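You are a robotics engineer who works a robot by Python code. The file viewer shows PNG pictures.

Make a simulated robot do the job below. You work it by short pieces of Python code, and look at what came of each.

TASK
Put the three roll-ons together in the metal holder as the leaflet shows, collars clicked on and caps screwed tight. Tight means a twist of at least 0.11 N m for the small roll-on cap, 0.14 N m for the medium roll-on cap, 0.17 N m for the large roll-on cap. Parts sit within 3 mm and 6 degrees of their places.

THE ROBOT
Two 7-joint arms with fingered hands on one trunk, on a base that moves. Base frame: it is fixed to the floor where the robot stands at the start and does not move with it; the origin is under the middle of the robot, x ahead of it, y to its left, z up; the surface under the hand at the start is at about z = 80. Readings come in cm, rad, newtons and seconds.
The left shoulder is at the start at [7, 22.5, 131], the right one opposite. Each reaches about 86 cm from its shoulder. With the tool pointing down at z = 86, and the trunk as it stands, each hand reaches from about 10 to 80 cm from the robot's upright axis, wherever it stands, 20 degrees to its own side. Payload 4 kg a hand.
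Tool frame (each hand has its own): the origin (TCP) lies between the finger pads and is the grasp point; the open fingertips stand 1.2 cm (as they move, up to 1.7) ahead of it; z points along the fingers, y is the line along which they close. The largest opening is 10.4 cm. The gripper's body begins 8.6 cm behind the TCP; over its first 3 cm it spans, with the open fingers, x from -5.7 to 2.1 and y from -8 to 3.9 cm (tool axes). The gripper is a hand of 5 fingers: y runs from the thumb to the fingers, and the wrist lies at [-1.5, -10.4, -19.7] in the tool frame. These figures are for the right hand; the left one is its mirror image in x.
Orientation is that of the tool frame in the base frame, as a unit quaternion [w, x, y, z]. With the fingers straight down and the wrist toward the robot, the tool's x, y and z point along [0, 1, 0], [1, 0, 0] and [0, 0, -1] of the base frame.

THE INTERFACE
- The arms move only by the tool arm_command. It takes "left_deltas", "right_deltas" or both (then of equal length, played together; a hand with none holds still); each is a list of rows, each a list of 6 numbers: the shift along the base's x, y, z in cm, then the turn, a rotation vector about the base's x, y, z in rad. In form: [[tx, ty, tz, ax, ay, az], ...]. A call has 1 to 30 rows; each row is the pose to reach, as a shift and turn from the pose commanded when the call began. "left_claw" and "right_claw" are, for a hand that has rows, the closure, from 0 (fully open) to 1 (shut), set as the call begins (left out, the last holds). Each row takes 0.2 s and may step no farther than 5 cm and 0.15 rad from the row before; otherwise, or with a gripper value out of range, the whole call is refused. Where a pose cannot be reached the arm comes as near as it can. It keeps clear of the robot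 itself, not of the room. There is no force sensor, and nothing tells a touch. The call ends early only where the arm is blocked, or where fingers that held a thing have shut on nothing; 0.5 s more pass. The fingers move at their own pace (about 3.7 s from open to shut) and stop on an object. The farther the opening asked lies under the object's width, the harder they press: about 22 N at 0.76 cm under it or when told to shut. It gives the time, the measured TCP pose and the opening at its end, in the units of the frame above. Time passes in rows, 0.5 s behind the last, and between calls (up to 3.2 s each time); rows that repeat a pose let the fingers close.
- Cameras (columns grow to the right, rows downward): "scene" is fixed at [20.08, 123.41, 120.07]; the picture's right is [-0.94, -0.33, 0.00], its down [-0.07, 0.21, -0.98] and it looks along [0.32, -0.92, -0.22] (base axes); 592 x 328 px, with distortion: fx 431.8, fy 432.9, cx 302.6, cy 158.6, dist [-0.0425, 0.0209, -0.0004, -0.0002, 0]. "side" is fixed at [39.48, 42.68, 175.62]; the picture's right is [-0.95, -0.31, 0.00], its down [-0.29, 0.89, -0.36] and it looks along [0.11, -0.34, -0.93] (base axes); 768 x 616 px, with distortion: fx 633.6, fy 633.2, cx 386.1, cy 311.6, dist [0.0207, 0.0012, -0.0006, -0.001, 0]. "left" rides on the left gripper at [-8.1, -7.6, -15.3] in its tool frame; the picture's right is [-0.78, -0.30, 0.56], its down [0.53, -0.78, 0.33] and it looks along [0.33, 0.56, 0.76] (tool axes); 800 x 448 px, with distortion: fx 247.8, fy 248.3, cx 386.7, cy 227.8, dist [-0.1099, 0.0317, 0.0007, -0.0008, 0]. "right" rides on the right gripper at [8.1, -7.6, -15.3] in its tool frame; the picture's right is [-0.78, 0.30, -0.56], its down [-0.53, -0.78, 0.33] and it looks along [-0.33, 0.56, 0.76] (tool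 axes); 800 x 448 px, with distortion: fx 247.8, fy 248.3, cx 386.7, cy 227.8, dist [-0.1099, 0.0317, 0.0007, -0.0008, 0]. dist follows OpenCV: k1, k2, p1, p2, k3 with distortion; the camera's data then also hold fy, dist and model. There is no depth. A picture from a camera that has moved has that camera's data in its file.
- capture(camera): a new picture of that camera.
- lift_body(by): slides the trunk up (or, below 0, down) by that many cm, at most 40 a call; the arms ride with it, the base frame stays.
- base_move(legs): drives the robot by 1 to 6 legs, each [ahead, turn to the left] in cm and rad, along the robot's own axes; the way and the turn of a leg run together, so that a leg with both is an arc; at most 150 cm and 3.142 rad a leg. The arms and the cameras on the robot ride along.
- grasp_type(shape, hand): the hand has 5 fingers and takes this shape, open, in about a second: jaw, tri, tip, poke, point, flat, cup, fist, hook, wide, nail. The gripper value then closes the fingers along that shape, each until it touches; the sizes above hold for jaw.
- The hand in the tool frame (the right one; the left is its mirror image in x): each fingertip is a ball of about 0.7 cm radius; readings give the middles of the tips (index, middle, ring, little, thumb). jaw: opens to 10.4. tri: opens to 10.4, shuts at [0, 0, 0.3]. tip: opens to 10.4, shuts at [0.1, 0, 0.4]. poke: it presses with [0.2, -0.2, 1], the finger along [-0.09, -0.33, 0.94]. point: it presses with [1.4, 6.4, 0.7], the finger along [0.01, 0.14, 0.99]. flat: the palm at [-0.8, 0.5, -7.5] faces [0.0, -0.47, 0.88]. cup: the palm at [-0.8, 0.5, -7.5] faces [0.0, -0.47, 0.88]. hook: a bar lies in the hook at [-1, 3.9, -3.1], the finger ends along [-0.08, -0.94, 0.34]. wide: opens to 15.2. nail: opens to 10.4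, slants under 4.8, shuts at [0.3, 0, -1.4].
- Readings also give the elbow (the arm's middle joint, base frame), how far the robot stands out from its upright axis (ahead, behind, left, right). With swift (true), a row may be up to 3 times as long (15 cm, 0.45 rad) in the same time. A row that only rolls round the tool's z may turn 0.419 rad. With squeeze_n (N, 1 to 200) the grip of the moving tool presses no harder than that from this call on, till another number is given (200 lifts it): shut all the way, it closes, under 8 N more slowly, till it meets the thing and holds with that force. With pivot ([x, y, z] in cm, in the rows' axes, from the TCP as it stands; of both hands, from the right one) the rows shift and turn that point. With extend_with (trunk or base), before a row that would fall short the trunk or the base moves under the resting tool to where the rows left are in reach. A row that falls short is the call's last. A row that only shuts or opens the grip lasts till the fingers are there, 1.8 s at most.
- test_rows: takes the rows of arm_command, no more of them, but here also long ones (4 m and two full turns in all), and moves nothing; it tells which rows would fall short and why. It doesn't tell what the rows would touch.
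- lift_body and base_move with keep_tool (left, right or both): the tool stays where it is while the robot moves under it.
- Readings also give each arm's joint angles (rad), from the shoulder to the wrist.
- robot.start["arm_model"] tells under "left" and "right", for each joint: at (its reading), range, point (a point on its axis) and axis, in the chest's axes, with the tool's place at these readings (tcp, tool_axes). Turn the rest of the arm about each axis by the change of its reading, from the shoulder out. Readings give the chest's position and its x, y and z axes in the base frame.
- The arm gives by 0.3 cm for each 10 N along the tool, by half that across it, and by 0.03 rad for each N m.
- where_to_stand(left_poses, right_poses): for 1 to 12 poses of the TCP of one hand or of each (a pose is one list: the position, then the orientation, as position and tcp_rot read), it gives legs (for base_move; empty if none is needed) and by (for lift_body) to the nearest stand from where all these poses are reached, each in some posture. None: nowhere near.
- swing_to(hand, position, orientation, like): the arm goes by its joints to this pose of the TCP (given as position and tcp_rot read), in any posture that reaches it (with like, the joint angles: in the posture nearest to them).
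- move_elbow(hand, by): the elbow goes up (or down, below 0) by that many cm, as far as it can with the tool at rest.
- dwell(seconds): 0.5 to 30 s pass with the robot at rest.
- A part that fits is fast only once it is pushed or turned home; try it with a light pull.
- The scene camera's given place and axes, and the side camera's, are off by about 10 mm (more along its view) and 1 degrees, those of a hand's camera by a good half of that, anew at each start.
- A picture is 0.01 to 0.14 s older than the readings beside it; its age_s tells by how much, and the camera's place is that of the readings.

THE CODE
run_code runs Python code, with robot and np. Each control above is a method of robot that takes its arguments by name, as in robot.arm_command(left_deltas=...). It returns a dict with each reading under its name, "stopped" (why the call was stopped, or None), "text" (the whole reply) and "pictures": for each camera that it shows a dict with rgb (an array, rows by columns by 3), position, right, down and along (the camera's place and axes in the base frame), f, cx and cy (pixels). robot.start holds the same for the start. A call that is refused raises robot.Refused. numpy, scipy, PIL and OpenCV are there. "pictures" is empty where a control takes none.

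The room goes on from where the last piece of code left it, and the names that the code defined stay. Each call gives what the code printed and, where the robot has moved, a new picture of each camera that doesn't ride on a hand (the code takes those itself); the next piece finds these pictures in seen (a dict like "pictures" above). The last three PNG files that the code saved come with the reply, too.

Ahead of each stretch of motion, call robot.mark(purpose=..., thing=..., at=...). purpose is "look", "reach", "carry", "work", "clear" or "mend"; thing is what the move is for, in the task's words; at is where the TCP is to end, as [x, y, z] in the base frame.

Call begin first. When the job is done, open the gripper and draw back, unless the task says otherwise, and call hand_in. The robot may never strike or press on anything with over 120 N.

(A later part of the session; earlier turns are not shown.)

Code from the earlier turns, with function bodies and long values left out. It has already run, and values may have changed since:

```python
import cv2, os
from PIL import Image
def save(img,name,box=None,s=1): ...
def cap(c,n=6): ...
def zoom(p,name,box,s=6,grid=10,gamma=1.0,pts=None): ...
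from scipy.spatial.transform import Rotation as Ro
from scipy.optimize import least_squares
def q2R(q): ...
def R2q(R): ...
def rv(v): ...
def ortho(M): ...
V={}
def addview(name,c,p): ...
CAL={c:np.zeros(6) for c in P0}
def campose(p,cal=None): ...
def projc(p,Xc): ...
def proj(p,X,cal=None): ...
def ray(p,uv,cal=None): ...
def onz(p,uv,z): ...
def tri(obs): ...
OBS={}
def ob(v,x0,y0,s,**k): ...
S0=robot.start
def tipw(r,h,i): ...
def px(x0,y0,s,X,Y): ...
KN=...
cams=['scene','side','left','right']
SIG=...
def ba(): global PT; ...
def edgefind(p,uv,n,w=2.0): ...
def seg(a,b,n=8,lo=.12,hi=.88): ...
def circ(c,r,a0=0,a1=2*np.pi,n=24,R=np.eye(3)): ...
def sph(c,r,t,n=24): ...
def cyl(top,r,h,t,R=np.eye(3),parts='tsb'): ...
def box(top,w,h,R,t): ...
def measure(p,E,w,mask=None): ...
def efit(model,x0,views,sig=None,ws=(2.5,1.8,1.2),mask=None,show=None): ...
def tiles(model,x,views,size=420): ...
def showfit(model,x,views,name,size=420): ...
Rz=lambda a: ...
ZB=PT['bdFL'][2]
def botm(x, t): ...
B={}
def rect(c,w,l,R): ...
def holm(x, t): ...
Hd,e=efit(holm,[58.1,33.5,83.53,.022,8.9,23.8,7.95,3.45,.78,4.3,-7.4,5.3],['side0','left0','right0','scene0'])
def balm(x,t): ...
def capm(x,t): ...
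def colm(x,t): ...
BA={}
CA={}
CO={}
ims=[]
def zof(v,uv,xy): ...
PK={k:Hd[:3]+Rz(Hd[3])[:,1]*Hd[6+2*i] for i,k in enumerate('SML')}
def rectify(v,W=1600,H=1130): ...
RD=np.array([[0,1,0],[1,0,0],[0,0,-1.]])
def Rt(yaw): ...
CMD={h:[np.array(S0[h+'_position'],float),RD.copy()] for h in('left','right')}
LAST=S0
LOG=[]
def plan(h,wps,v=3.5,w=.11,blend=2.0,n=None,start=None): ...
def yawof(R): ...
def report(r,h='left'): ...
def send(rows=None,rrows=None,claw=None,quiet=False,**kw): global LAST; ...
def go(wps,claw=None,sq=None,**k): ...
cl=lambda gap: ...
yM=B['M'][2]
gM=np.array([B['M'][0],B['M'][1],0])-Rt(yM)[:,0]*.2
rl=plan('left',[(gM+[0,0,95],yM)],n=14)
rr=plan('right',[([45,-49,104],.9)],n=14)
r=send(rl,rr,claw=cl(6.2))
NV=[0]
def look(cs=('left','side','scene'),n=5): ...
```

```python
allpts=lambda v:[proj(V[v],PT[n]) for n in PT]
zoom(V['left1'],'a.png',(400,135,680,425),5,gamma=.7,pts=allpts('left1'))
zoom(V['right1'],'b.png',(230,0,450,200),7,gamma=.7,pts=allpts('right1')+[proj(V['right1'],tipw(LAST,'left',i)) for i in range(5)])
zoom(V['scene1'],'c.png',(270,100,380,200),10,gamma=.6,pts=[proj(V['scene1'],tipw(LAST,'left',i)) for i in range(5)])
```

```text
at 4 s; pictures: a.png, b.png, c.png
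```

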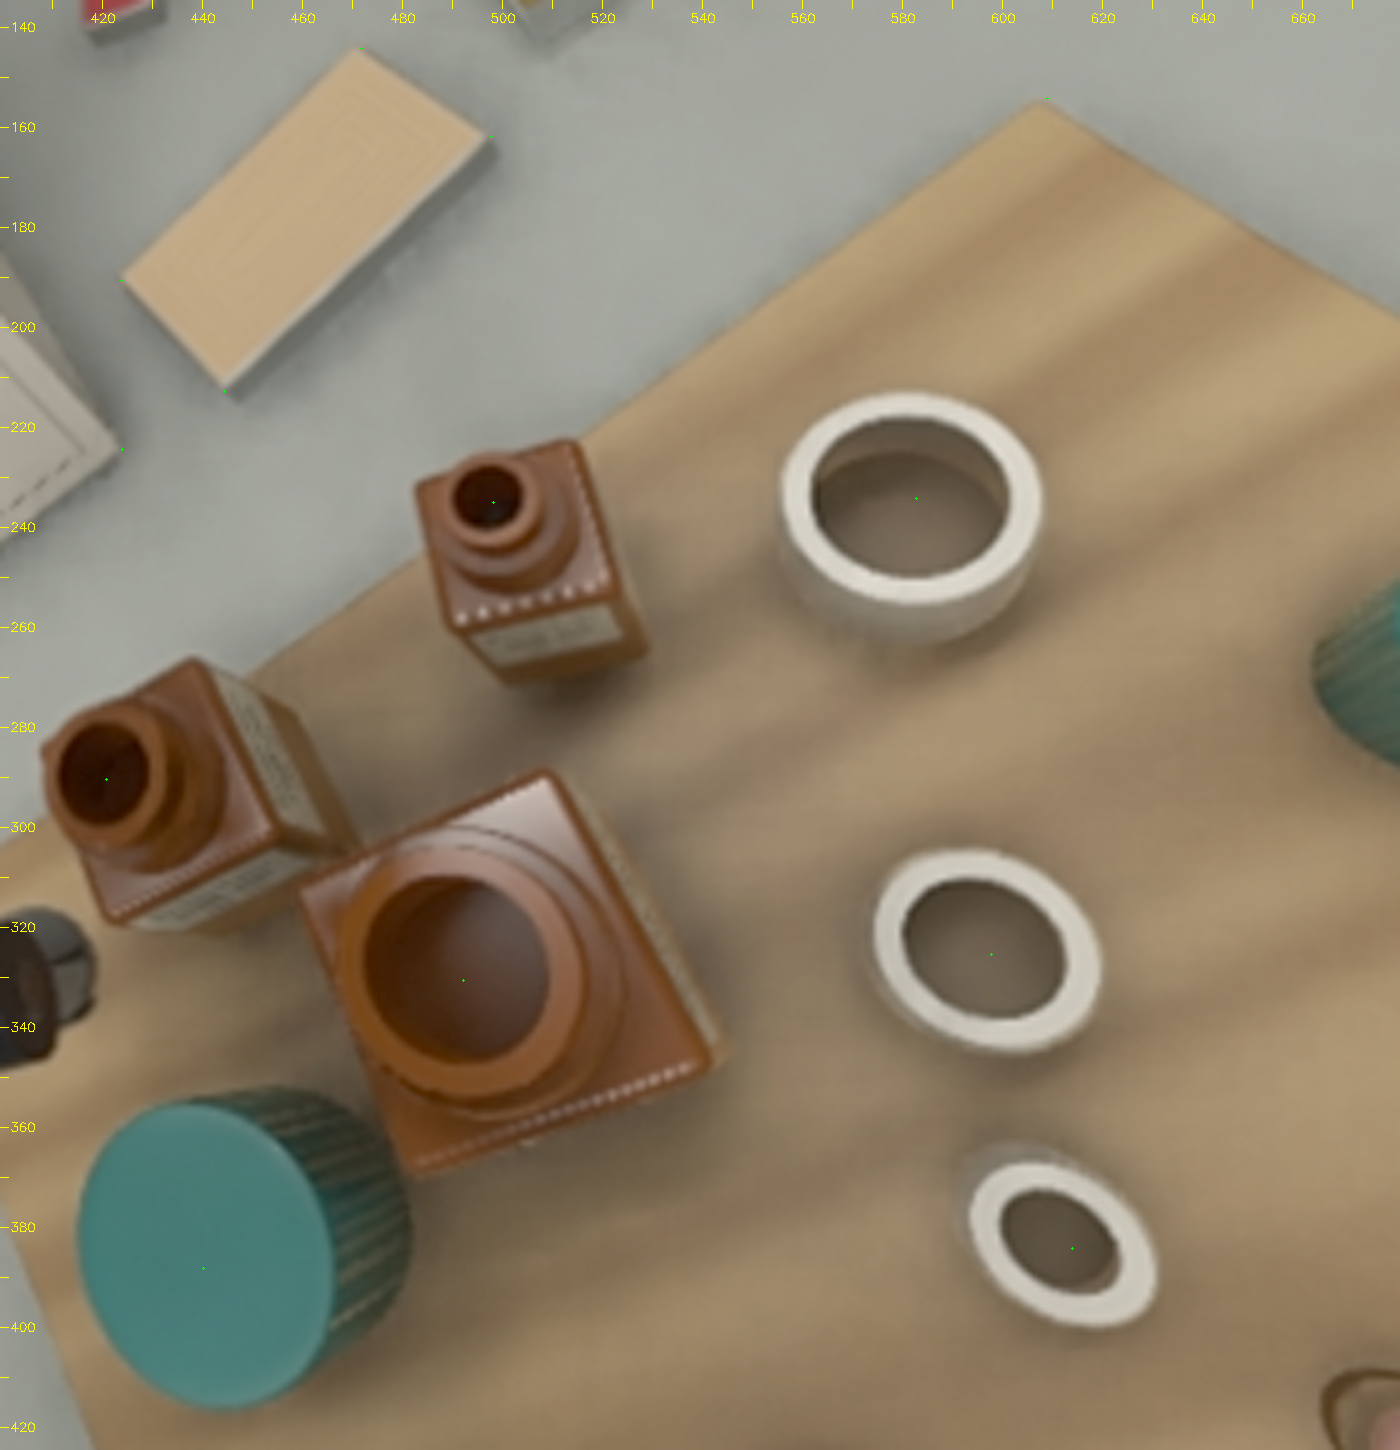

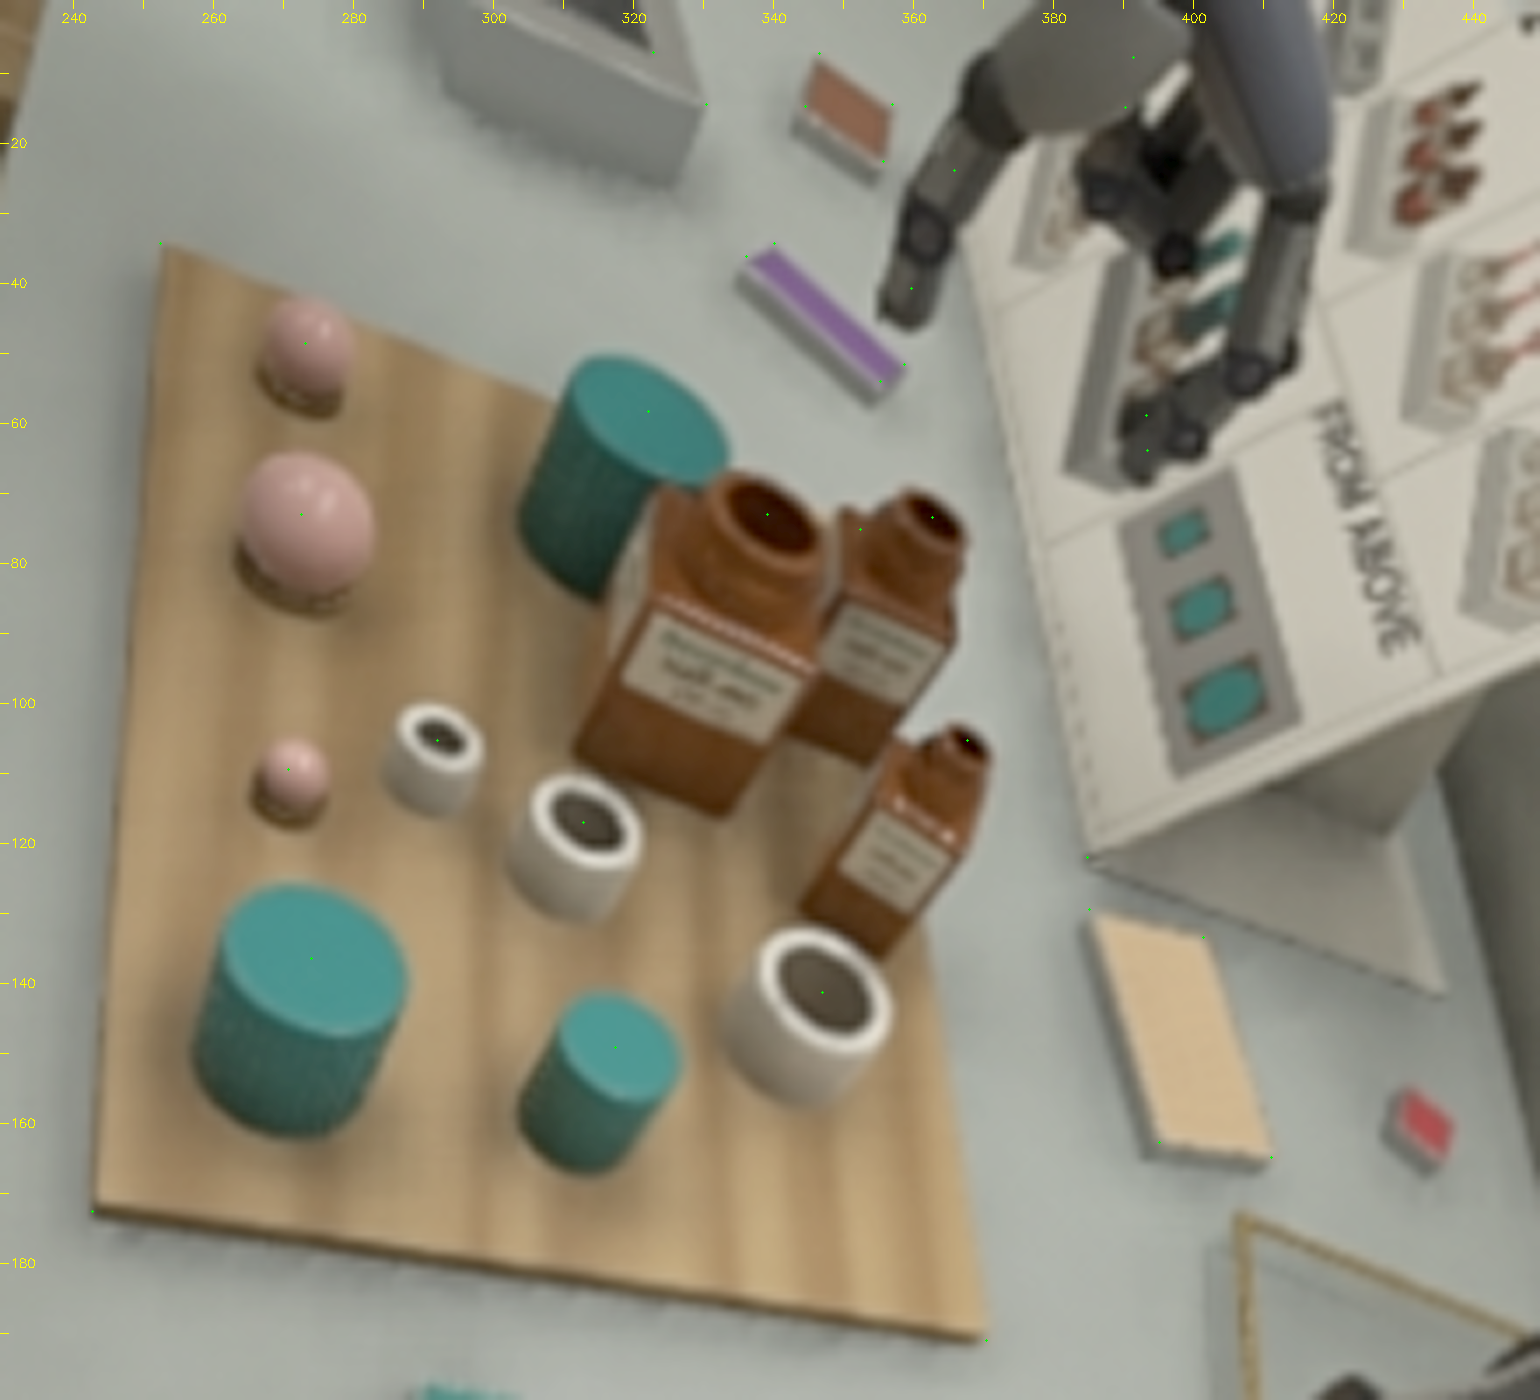

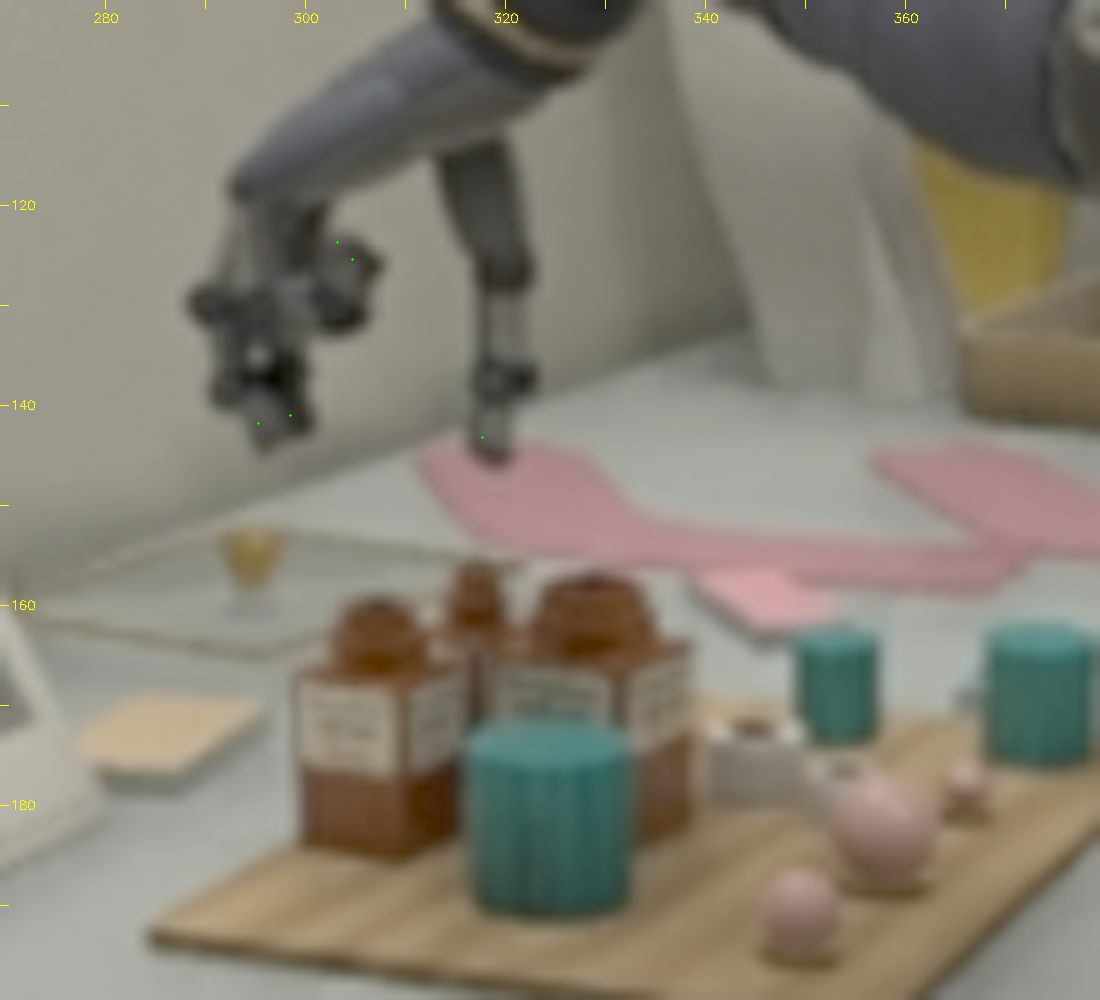

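```python
ob('left1',400,135,5,wFR=(357,46),wNR=(490,136),wNL=(225,388),wFL=(120,279),lBR=(120,448),bdFR=(1042,98),mS=(488,497),mM=(104,773),mL=(456,968),coL=(909,497),coM=(983,948),coS=(1059,1240),caL=(204,1252))
ob('right1',230,0,7,bdNL=(163,242),bdNR=(93,1205),bdFR=(988,1337),baM=(311,345),baL=(307,522),baS=(295,771),coS=(441,737),coM=(587,822),coL=(825,989),caM=(315,958),caS=(620,1046),mL=(768,515),mM=(934,517),mS=(968,742),hFR=(704,103),wNL=(1093,912),wNR=(1152,1140),wFR=(1270,1152),wFL=(1204,934))
ob('left1',0,0,2,lTR=(507,87),lTL=(216,519))
KN.append(('scene1',tipw(LAST,'left',4),px(270,100,10,493,440),1.))
def ba():
    global PT
    names=[n for n in OBS if len(OBS[n])>1]
    used=[v for v in V if any(v in OBS[n] for n in names)];hv=[v for v in used if V[v]['cam'] in('left','right')];o=24+6*len(hv)
    x0=np.concatenate([CAL[c] for c in cams]+[np.zeros(6*len(hv))]+[tri(OBS[n].items()) for n in names])
    II={v:[i for i,n in enumerate(names) if v in OBS[n]] for v in used};UU={v:np.array([OBS[names[i]][v] for i in II[v]]) for v in used}
    def f(x):
        cal={c:x[6*i:6*i+6] for i,c in enumerate(cams)}; X=x[o:].reshape(-1,3); r=[]
        for j,v in enumerate(hv): V[v]['d']=0
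        for v,Xk,uv,s in KN: r.append((proj(V[v],Xk,cal)-uv)/s)
        for j,v in enumerate(hv): V[v]['d']=x[24+6*j:30+6*j];r.append(V[v]['d']/[.04,.04,.04,.0012,.0012,.0012])
        for v in used: r.append(((proj(V[v],X[II[v]],cal)-UU[v])/.4).ravel())
        for c in cams: r.append(cal[c]/SIG[c])
        for pre in (('bd',),('h','p'),('w',)):
            z=np.array([X[i,2] for i,n in enumerate(names) if n.startswith(pre)]); r.append((z-z.mean())/.03)
        return np.concatenate(r)
    s=least_squares(f,x0,loss='soft_l1',x_scale='jac');f(s.x)
    for i,c in enumerate(cams): CAL[c]=s.x[6*i:6*i+6]
    PT=dict(zip(names,s.x[o:].reshape(-1,3)));print(CAL,{v:V[v]['d'] for v in hv}); return s
s=ba()
for n in ['mS','mM','mL','coS','coM','coL','caS','caM','caL','baS','baM','baL','bdFL','hFL']: print(n,PT[n])
for v,X,uv,sg in KN: print(v,proj(V[v],X)-uv)
ZB=PT['bdFL'][2];ims=[]
for k,ri in zip('SML',(.6,.95,1.4)):
    x0=B[k].copy();x0[6]=ri;x0[5]=PT['m'+k][2]-ZB;x0[:2]=PT['m'+k][:2]
    B[k],e=efit(botm,x0,['side0','right0','left0','left1','right1'],ws=(1.5,1.2,1));print(k,B[k],np.degrees(B[k][2]),e)
    ims.append(tiles(botm,B[k],['side0','right0','left1','right1']))
Image.fromarray(np.vstack(ims)).save('a.png')
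Hd,e=efit(holm,Hd,['side1','left0','right0','scene0']);print(Hd,e)
```

```text
{'scene': array([ 0.42 , -0.481, -0.491, -0.003,  0.005,  0.011]), 'side': array([ 0.375, -0.258, -0.515, -0.007,  0.003, -0.004]), 'left': array([ 0.132, -0.134,  0.204,  0.003, -0.011, -0.002]), 'right': array([ 0.074, -0.377,  0.351,  0.003, -0.001,  0.002])} {'left0': array([ 0.008, -0.01 ,  0.019,  0.   ,  0.   , -0.   ]), 'right0': array([ 0.002, -0.013,  0.012,  0.001, -0.   ,  0.   ]), 'left1': array([-0.013,  0.027, -0.022, -0.001, -0.001,  0.   ]), 'right1': array([-0.001,  0.016, -0.011, -0.001,  0.   ,  0.   ])}
mS [ 62.038 -14.31   88.459]
mM [62.73  -5.833 89.029]
mL [56.346 -8.892 89.514]
coS [ 48.775 -12.671  82.72 ]
coM [ 52.363 -15.08   83.13 ]
coL [ 58.438 -20.021  83.651]
caS [ 51.375 -23.529  84.5  ]
caM [ 43.947 -22.658  85.265]
caL [55.548 -1.354 86.065]
baS [ 44.9   -14.222  82.087]
baM [46.787  2.119 82.378]
baL [45.84  -5.846 82.876]
bdFL [66.994  4.289 80.677]
hFL [62.298 45.602 83.559]
side0 [-0.36   0.177]
side0 [ 1.025 -0.574]
scene0 [0.053 0.183]
left0 [-0.335  0.591]
left0 [ 0.992 -0.905]
left0 [-0.289  0.045]
left0 [-1.078 -1.281]
right0 [0.015 0.154]
right0 [-0.273 -0.298]
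right0 [0.149 0.611]
right0 [1.285 0.548]
scene1 [-0.898 -0.307]
S [ 62.054 -14.31   -0.505   3.074   5.744   7.783   0.617] -28.910630479671596 0.25
M [62.745 -5.815 -0.213  3.978  6.321  8.363  0.969] -12.183460630375647 0.24
L [56.397 -8.863 -0.252  4.934  6.773  8.793  1.379] -14.442108099420896 0.25
[58.112 33.577 83.555  0.019  8.925 23.931  7.986  3.52   0.805  4.417 -7.401  5.413] 0.18
at 4 s; pictures: a.png
```

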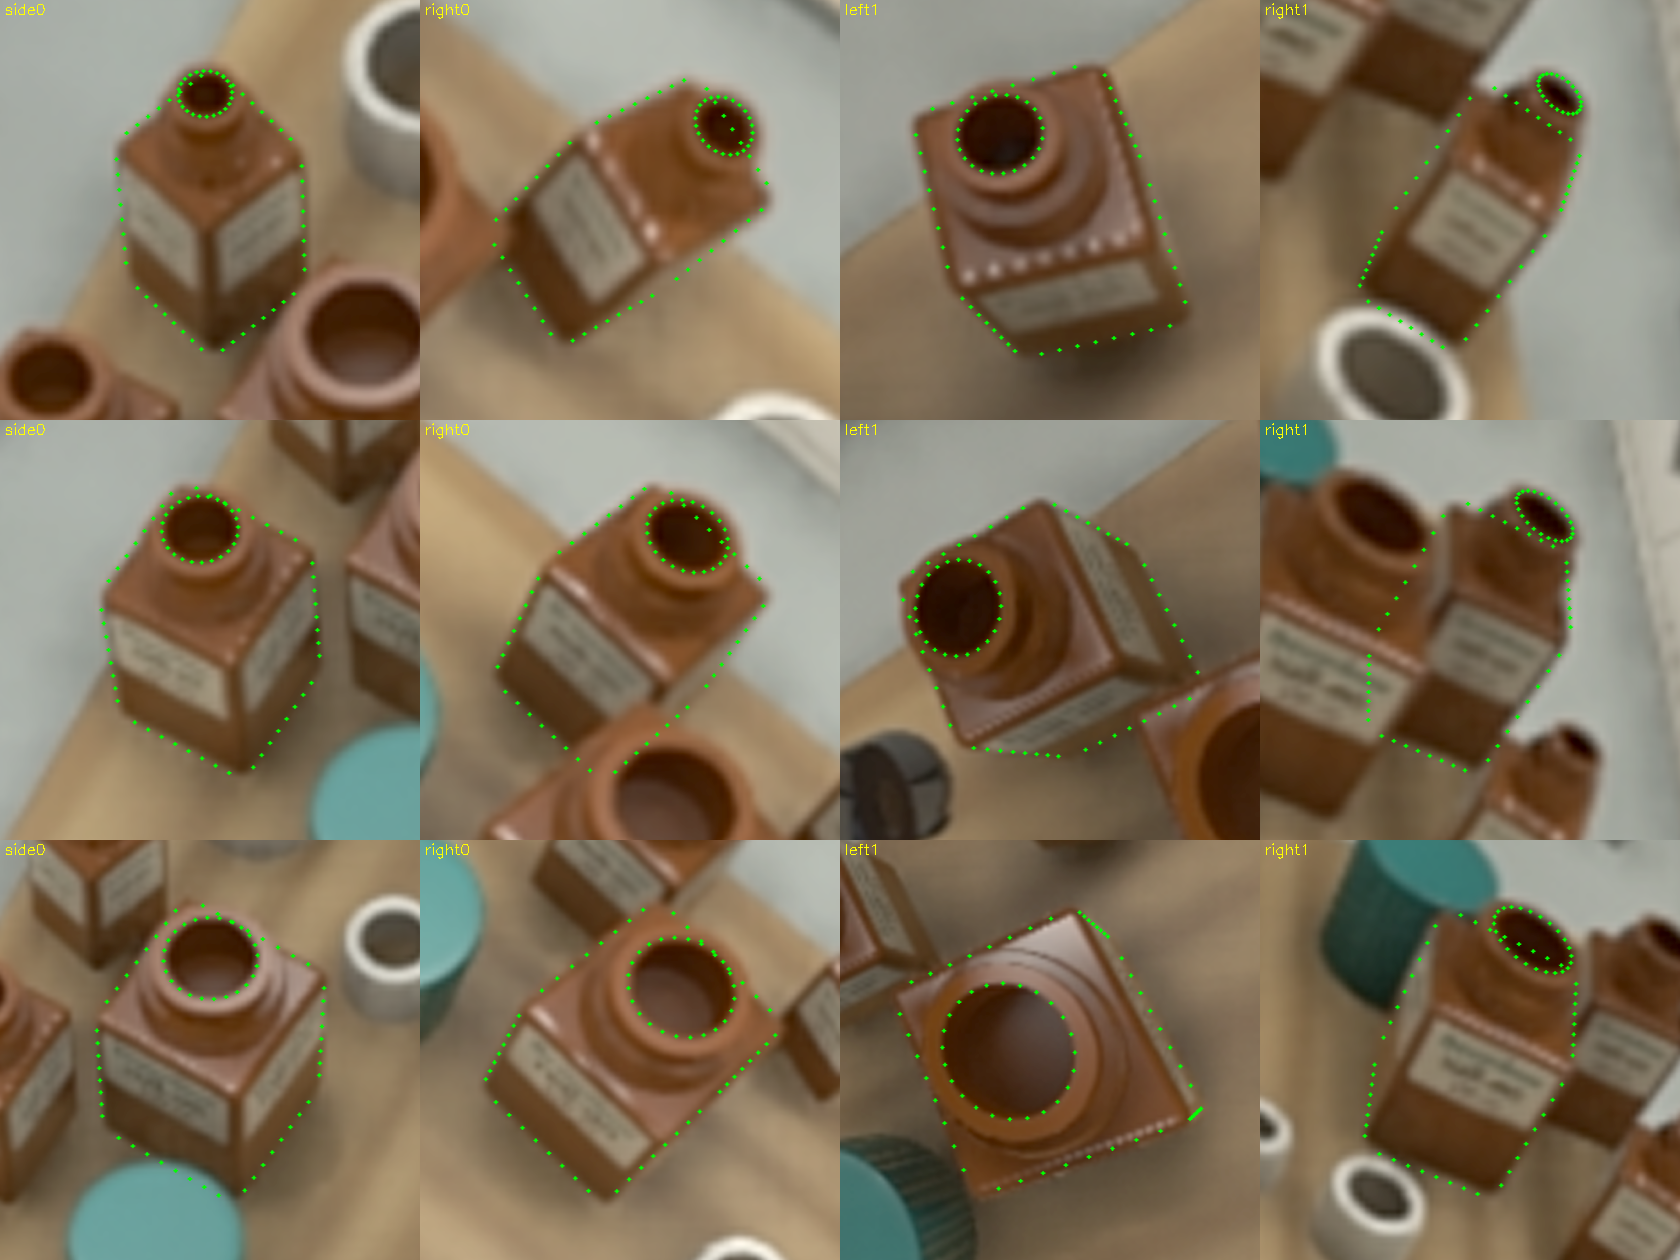

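```python
def tpose(r=None):
    r=r or LAST;return np.array(r['left_position']),q2R(r['left_tcp_rot'])
def ontoolx(v,uv,x):
    p,R=tpose(V[v]['r']);t,d=ray(V[v],uv);t=R.T@(t-p);d=R.T@d;return t+d*(x-t[0])/d[0]
for nm,a,x in[('ringPIP',(1178,255),2.6),('ringDIP',(1102,195),2.6),('idxPIP',(1247,372),-1),('idxDIP',(1183,440),-.9),('idxMCP',(1295,195),-1.2),('thIP',(925,235),0)]:
    q=ontoolx('right1',px(230,0,7,*a),x);p,R=tpose();print(nm,q,(proj(V['scene1'],p+R@q)-[269.5,99.5])*10)
```

```text
ringPIP [ 2.6    2.721 -3.11 ] [261.639 326.914]
ringDIP [ 2.6    0.007 -3.313] [334.416 327.115]
idxPIP [-1.     4.745 -2.994] [268.162 309.31 ]
idxDIP [-0.9    4.465 -0.369] [275.005 389.604]
idxMCP [-1.2    2.809 -7.43 ] [319.957 176.964]
thIP [ 0.    -4.346 -1.105] [495.7   394.603]
at 4 s; pictures: none, as the robot has not moved
```

```python
def hold(n=1): return np.zeros((n,6))
def shut(sq):
    r=send(hold(1),claw=1,squeeze_n=sq);print(r['left_fingertips']);return r
g=np.array([B['M'][0],B['M'][1],86.15])-[.04,.06,0]
go([(g,B['M'][2])],v=2.0)
r=shut(12)
vs=look(('left','right'))
zoom(V[vs[0]],'a.png',(320,180,520,380),6,gamma=.7);zoom(V[vs[1]],'b.png',(290,30,410,150),8,gamma=.7)
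```

```text
t 5.9 stop None pos [62.59, -5.81, 86.16] err [-0.115  0.065  0.01 ] rerr [-0.004  0.002 -0.004] gap 6.16
t 7.8 stop None pos [62.61, -5.84, 86.18] err [-0.095  0.035  0.03 ] rerr [-0.004  0.002 -0.004] gap 3.53
[[-0.92, 2.46, 0.39], [0.86, 2.46, 0.46], [2.45, -0.73, -6.07], [3.55, -0.67, -6.66], [0.04, -2.88, 0.36]]
['left2', 'right2']
at 8 s; pictures: scene, side, a.png, b.png
```

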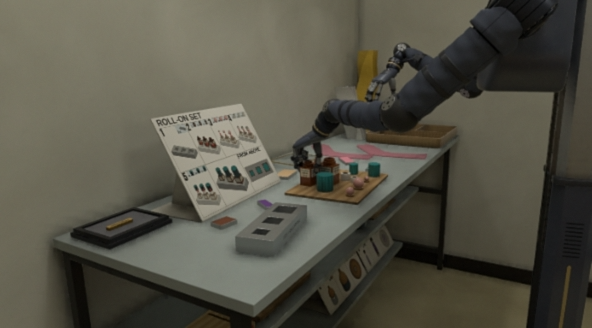

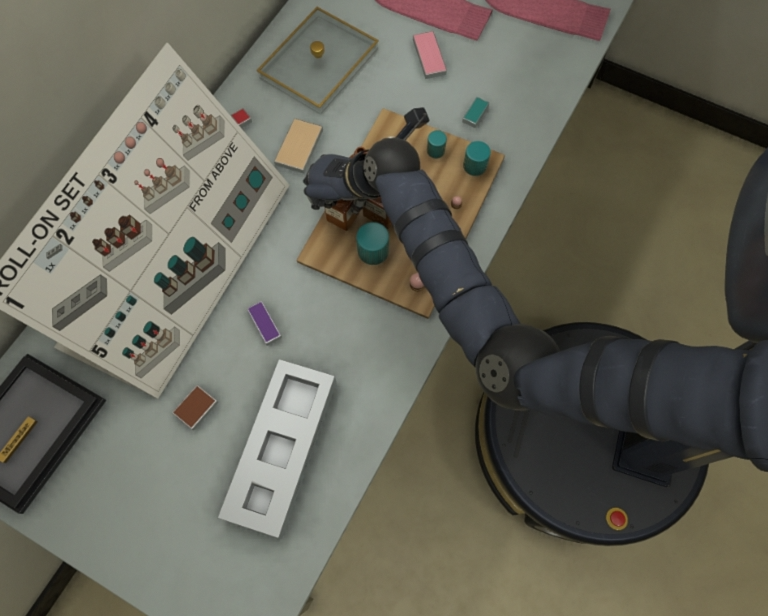

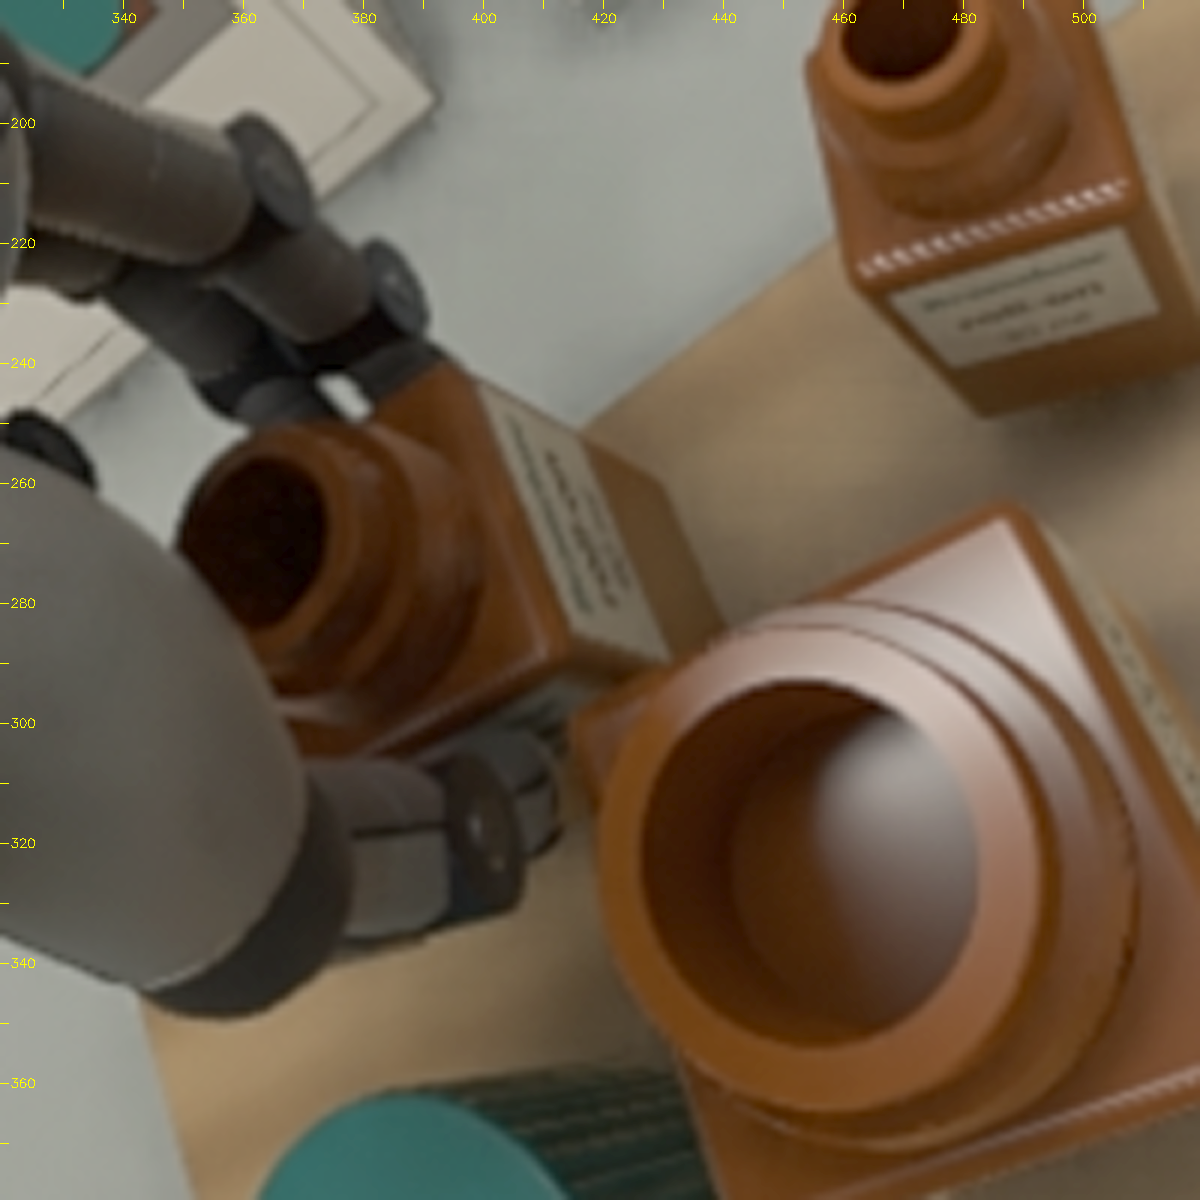

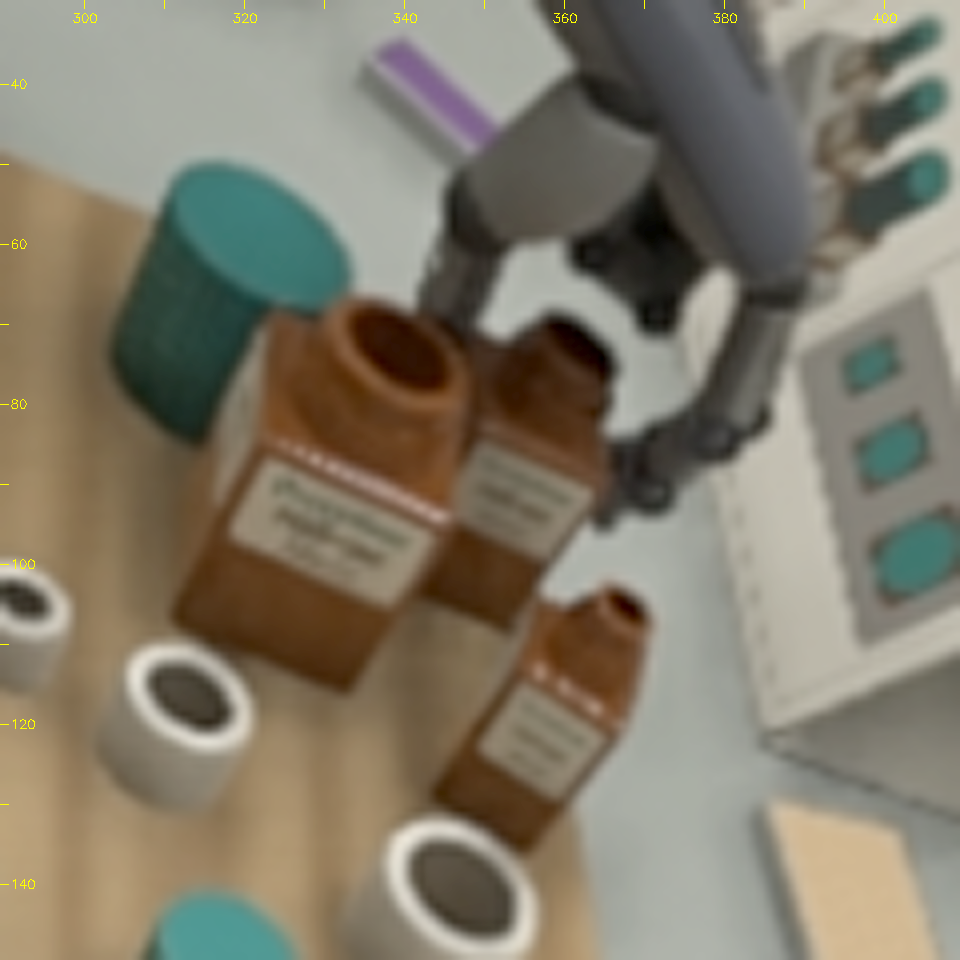

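```python
PK={k:Hd[:3]+Rz(Hd[3])[:,1]*Hd[6+2*i] for i,k in enumerate('SML')};YH=Hd[3]
at=lambda p,z:np.array([p[0],p[1],z],float)
robot.mark(purpose='carry',thing='medium roll-on bottle',at=at(PK['M']+[.2,0,0],86.6).tolist())
p=CMD['left'][0]
r=go([(at(p,92.5),B['M'][2],2.5),(at(PK['M']+[.2,0,0],93),YH),(at(PK['M']+[.2,0,0],90.3),YH,2.)]);print(r['left_fingertips'])
vs=look()
zoom(V[vs[0]],'a.png',(320,180,520,380),6,gamma=.7);zoom(V[vs[2]],'b.png',(220,140,330,260),9,gamma=.7)
```

```text
t 11.7 stop None pos [58.45, 34.53, 90.38] err [0.153 0.149 0.08 ] rerr [-0.003 -0.    -0.005] gap 3.58
[[-0.82, 2.42, 0.36], [0.94, 2.37, 0.42], [2.46, -0.52, -6.54], [3.78, -0.59, -7.11], [0.04, -2.88, 0.36]]
['left3', 'side3', 'scene3']
at 12 s; pictures: scene, side, a.png, b.png
```

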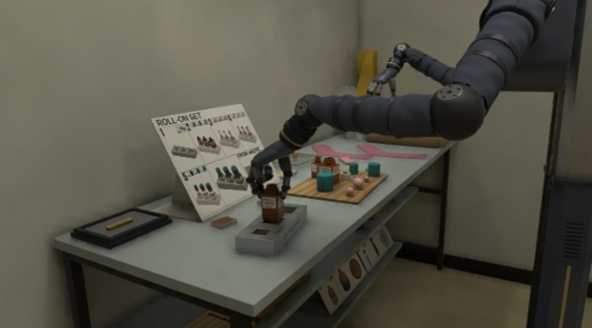

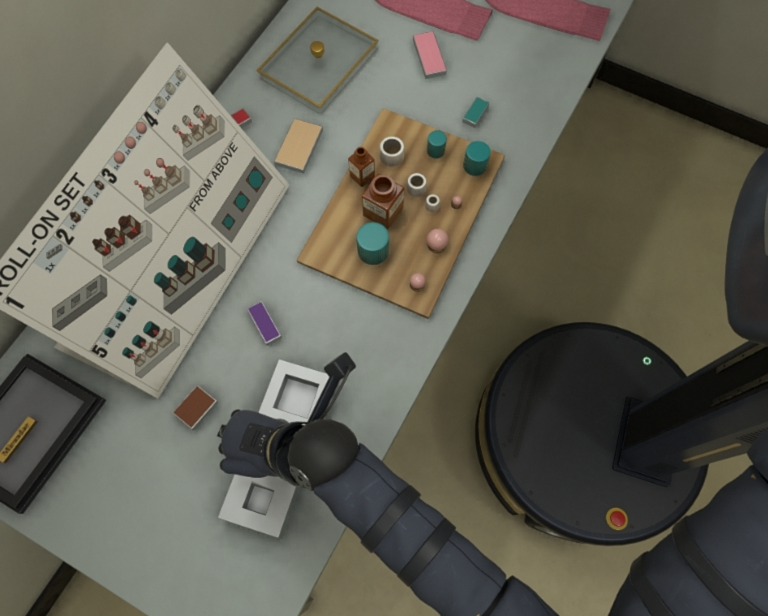

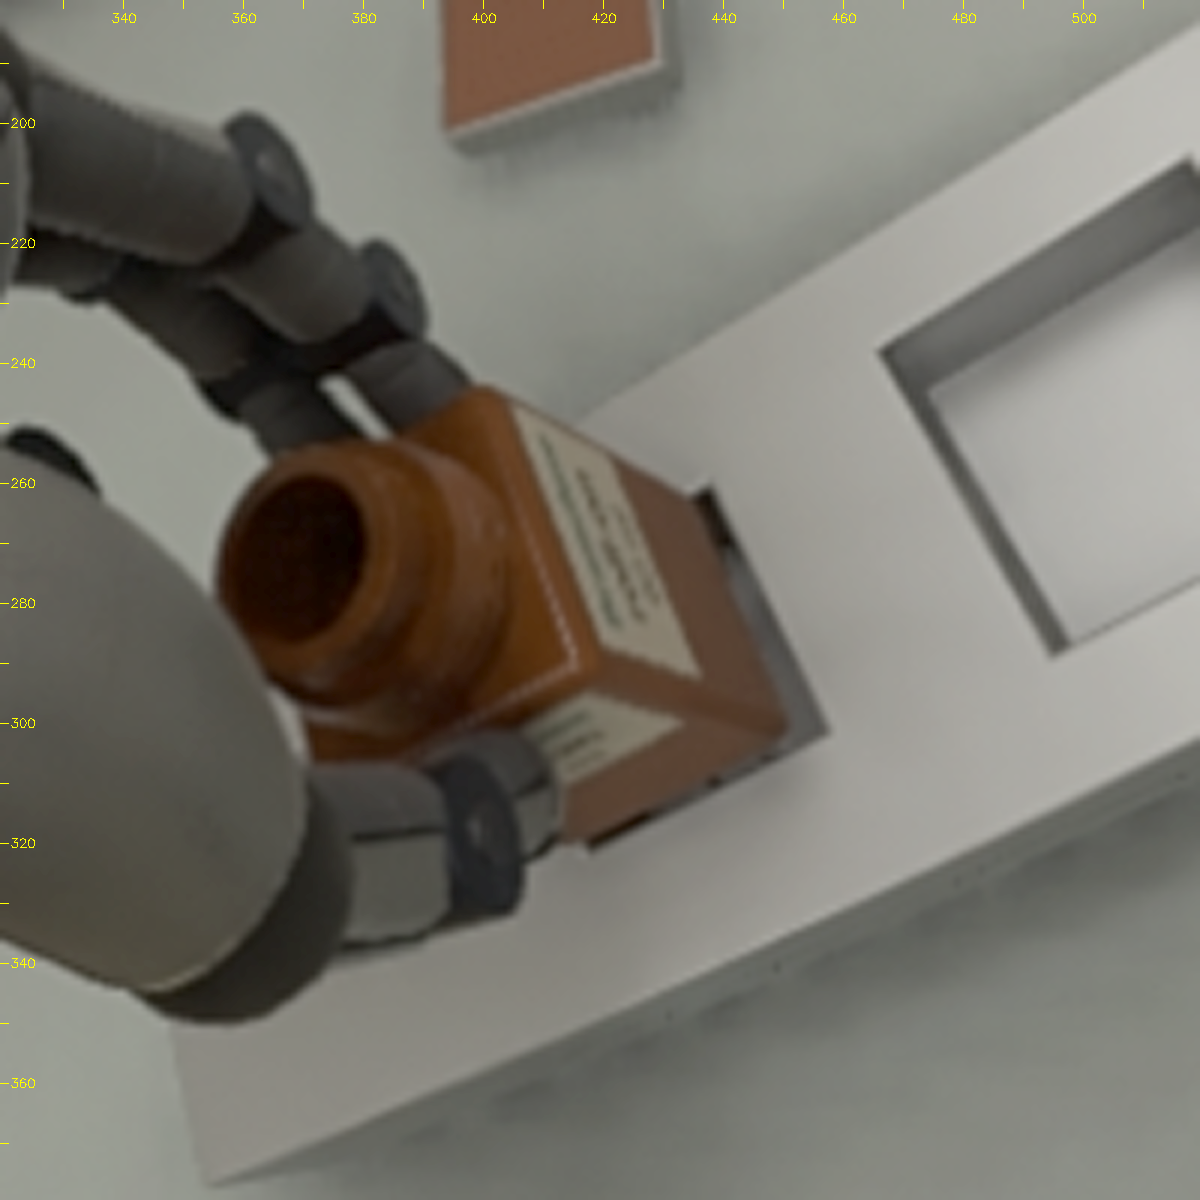

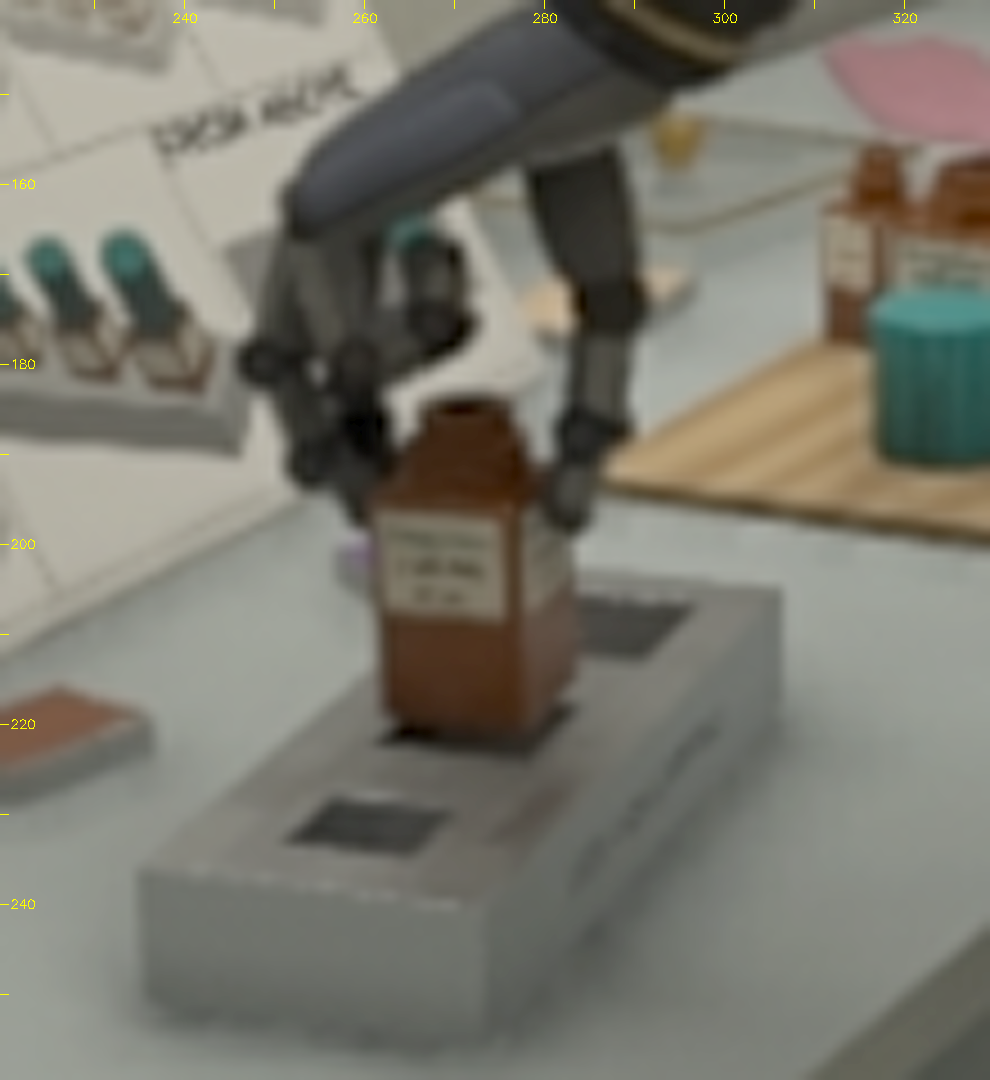

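```python
def bot6(k):
    w,hb,ht,ri=B[k][3:7]
    def m(x,t):
        R=rv([x[3],x[4],0])@Rz(x[5]);b=np.array(x[:3]);return np.vstack([box(b+hb*R[:,2],w,hb,R,t),circ(b+ht*R[:,2],ri,R=R)])
    return m
from matplotlib.path import Path
```

```text
Traceback (most recent call last):
  File "code16", line 7, in <module>
    from matplotlib.path import Path
ModuleNotFoundError: No module named 'matplotlib'
at 12 s; pictures: none, as the robot has not moved
```

```python
def fingermask(p,uv):
    ok=np.ones(len(uv),bool)
    if p['cam']=='left':
        r=p['r'];th=proj(p,tipw(r,'left',4))
        poly=np.array([[0,150],[325,180],[326,250],[350,268],[368,296],[th[0]-8,th[1]-13],[th[0]+6,th[1]-13],[th[0]+13,th[1]],[th[0]+6,th[1]+22],[355,352],[300,448],[0,448]],np.float32)
        ok=np.array([cv2.pointPolygonTest(poly,(float(a),float(b)),True)<-1 for a,b in uv])
    return ok
h2,e=efit(holm,Hd,['left3'],sig=[1,1,.05,1]+[.001]*8,mask=fingermask);print(h2-Hd,e)
x,e=efit(bot6('M'),[58.05,34.5,84.15,0,0,YH],['left3','scene3'],sig=[1,1,1,.3,.3,.3],ws=(4,3,2,1.2),mask=fingermask);print(x,e,PK['M'])
showfit(bot6('M'),x,['left3','scene3'],'a.png',750);showfit(holm,h2,['left3'],'b.png',1000)
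p=cap('left',3);zoom(p,'c.png',(320,180,520,380),6,gamma=.7)
```

```text
[ 0.123 -0.128 -0.003 -0.002 -0.    -0.     0.     0.     0.    -0.    -0.     0.   ] 0.17
[57.883 34.357 84.094 -0.005  0.048  0.005] 0.31 [58.097 34.381 83.555]
at 12 s; pictures: a.png, b.png, c.png
```

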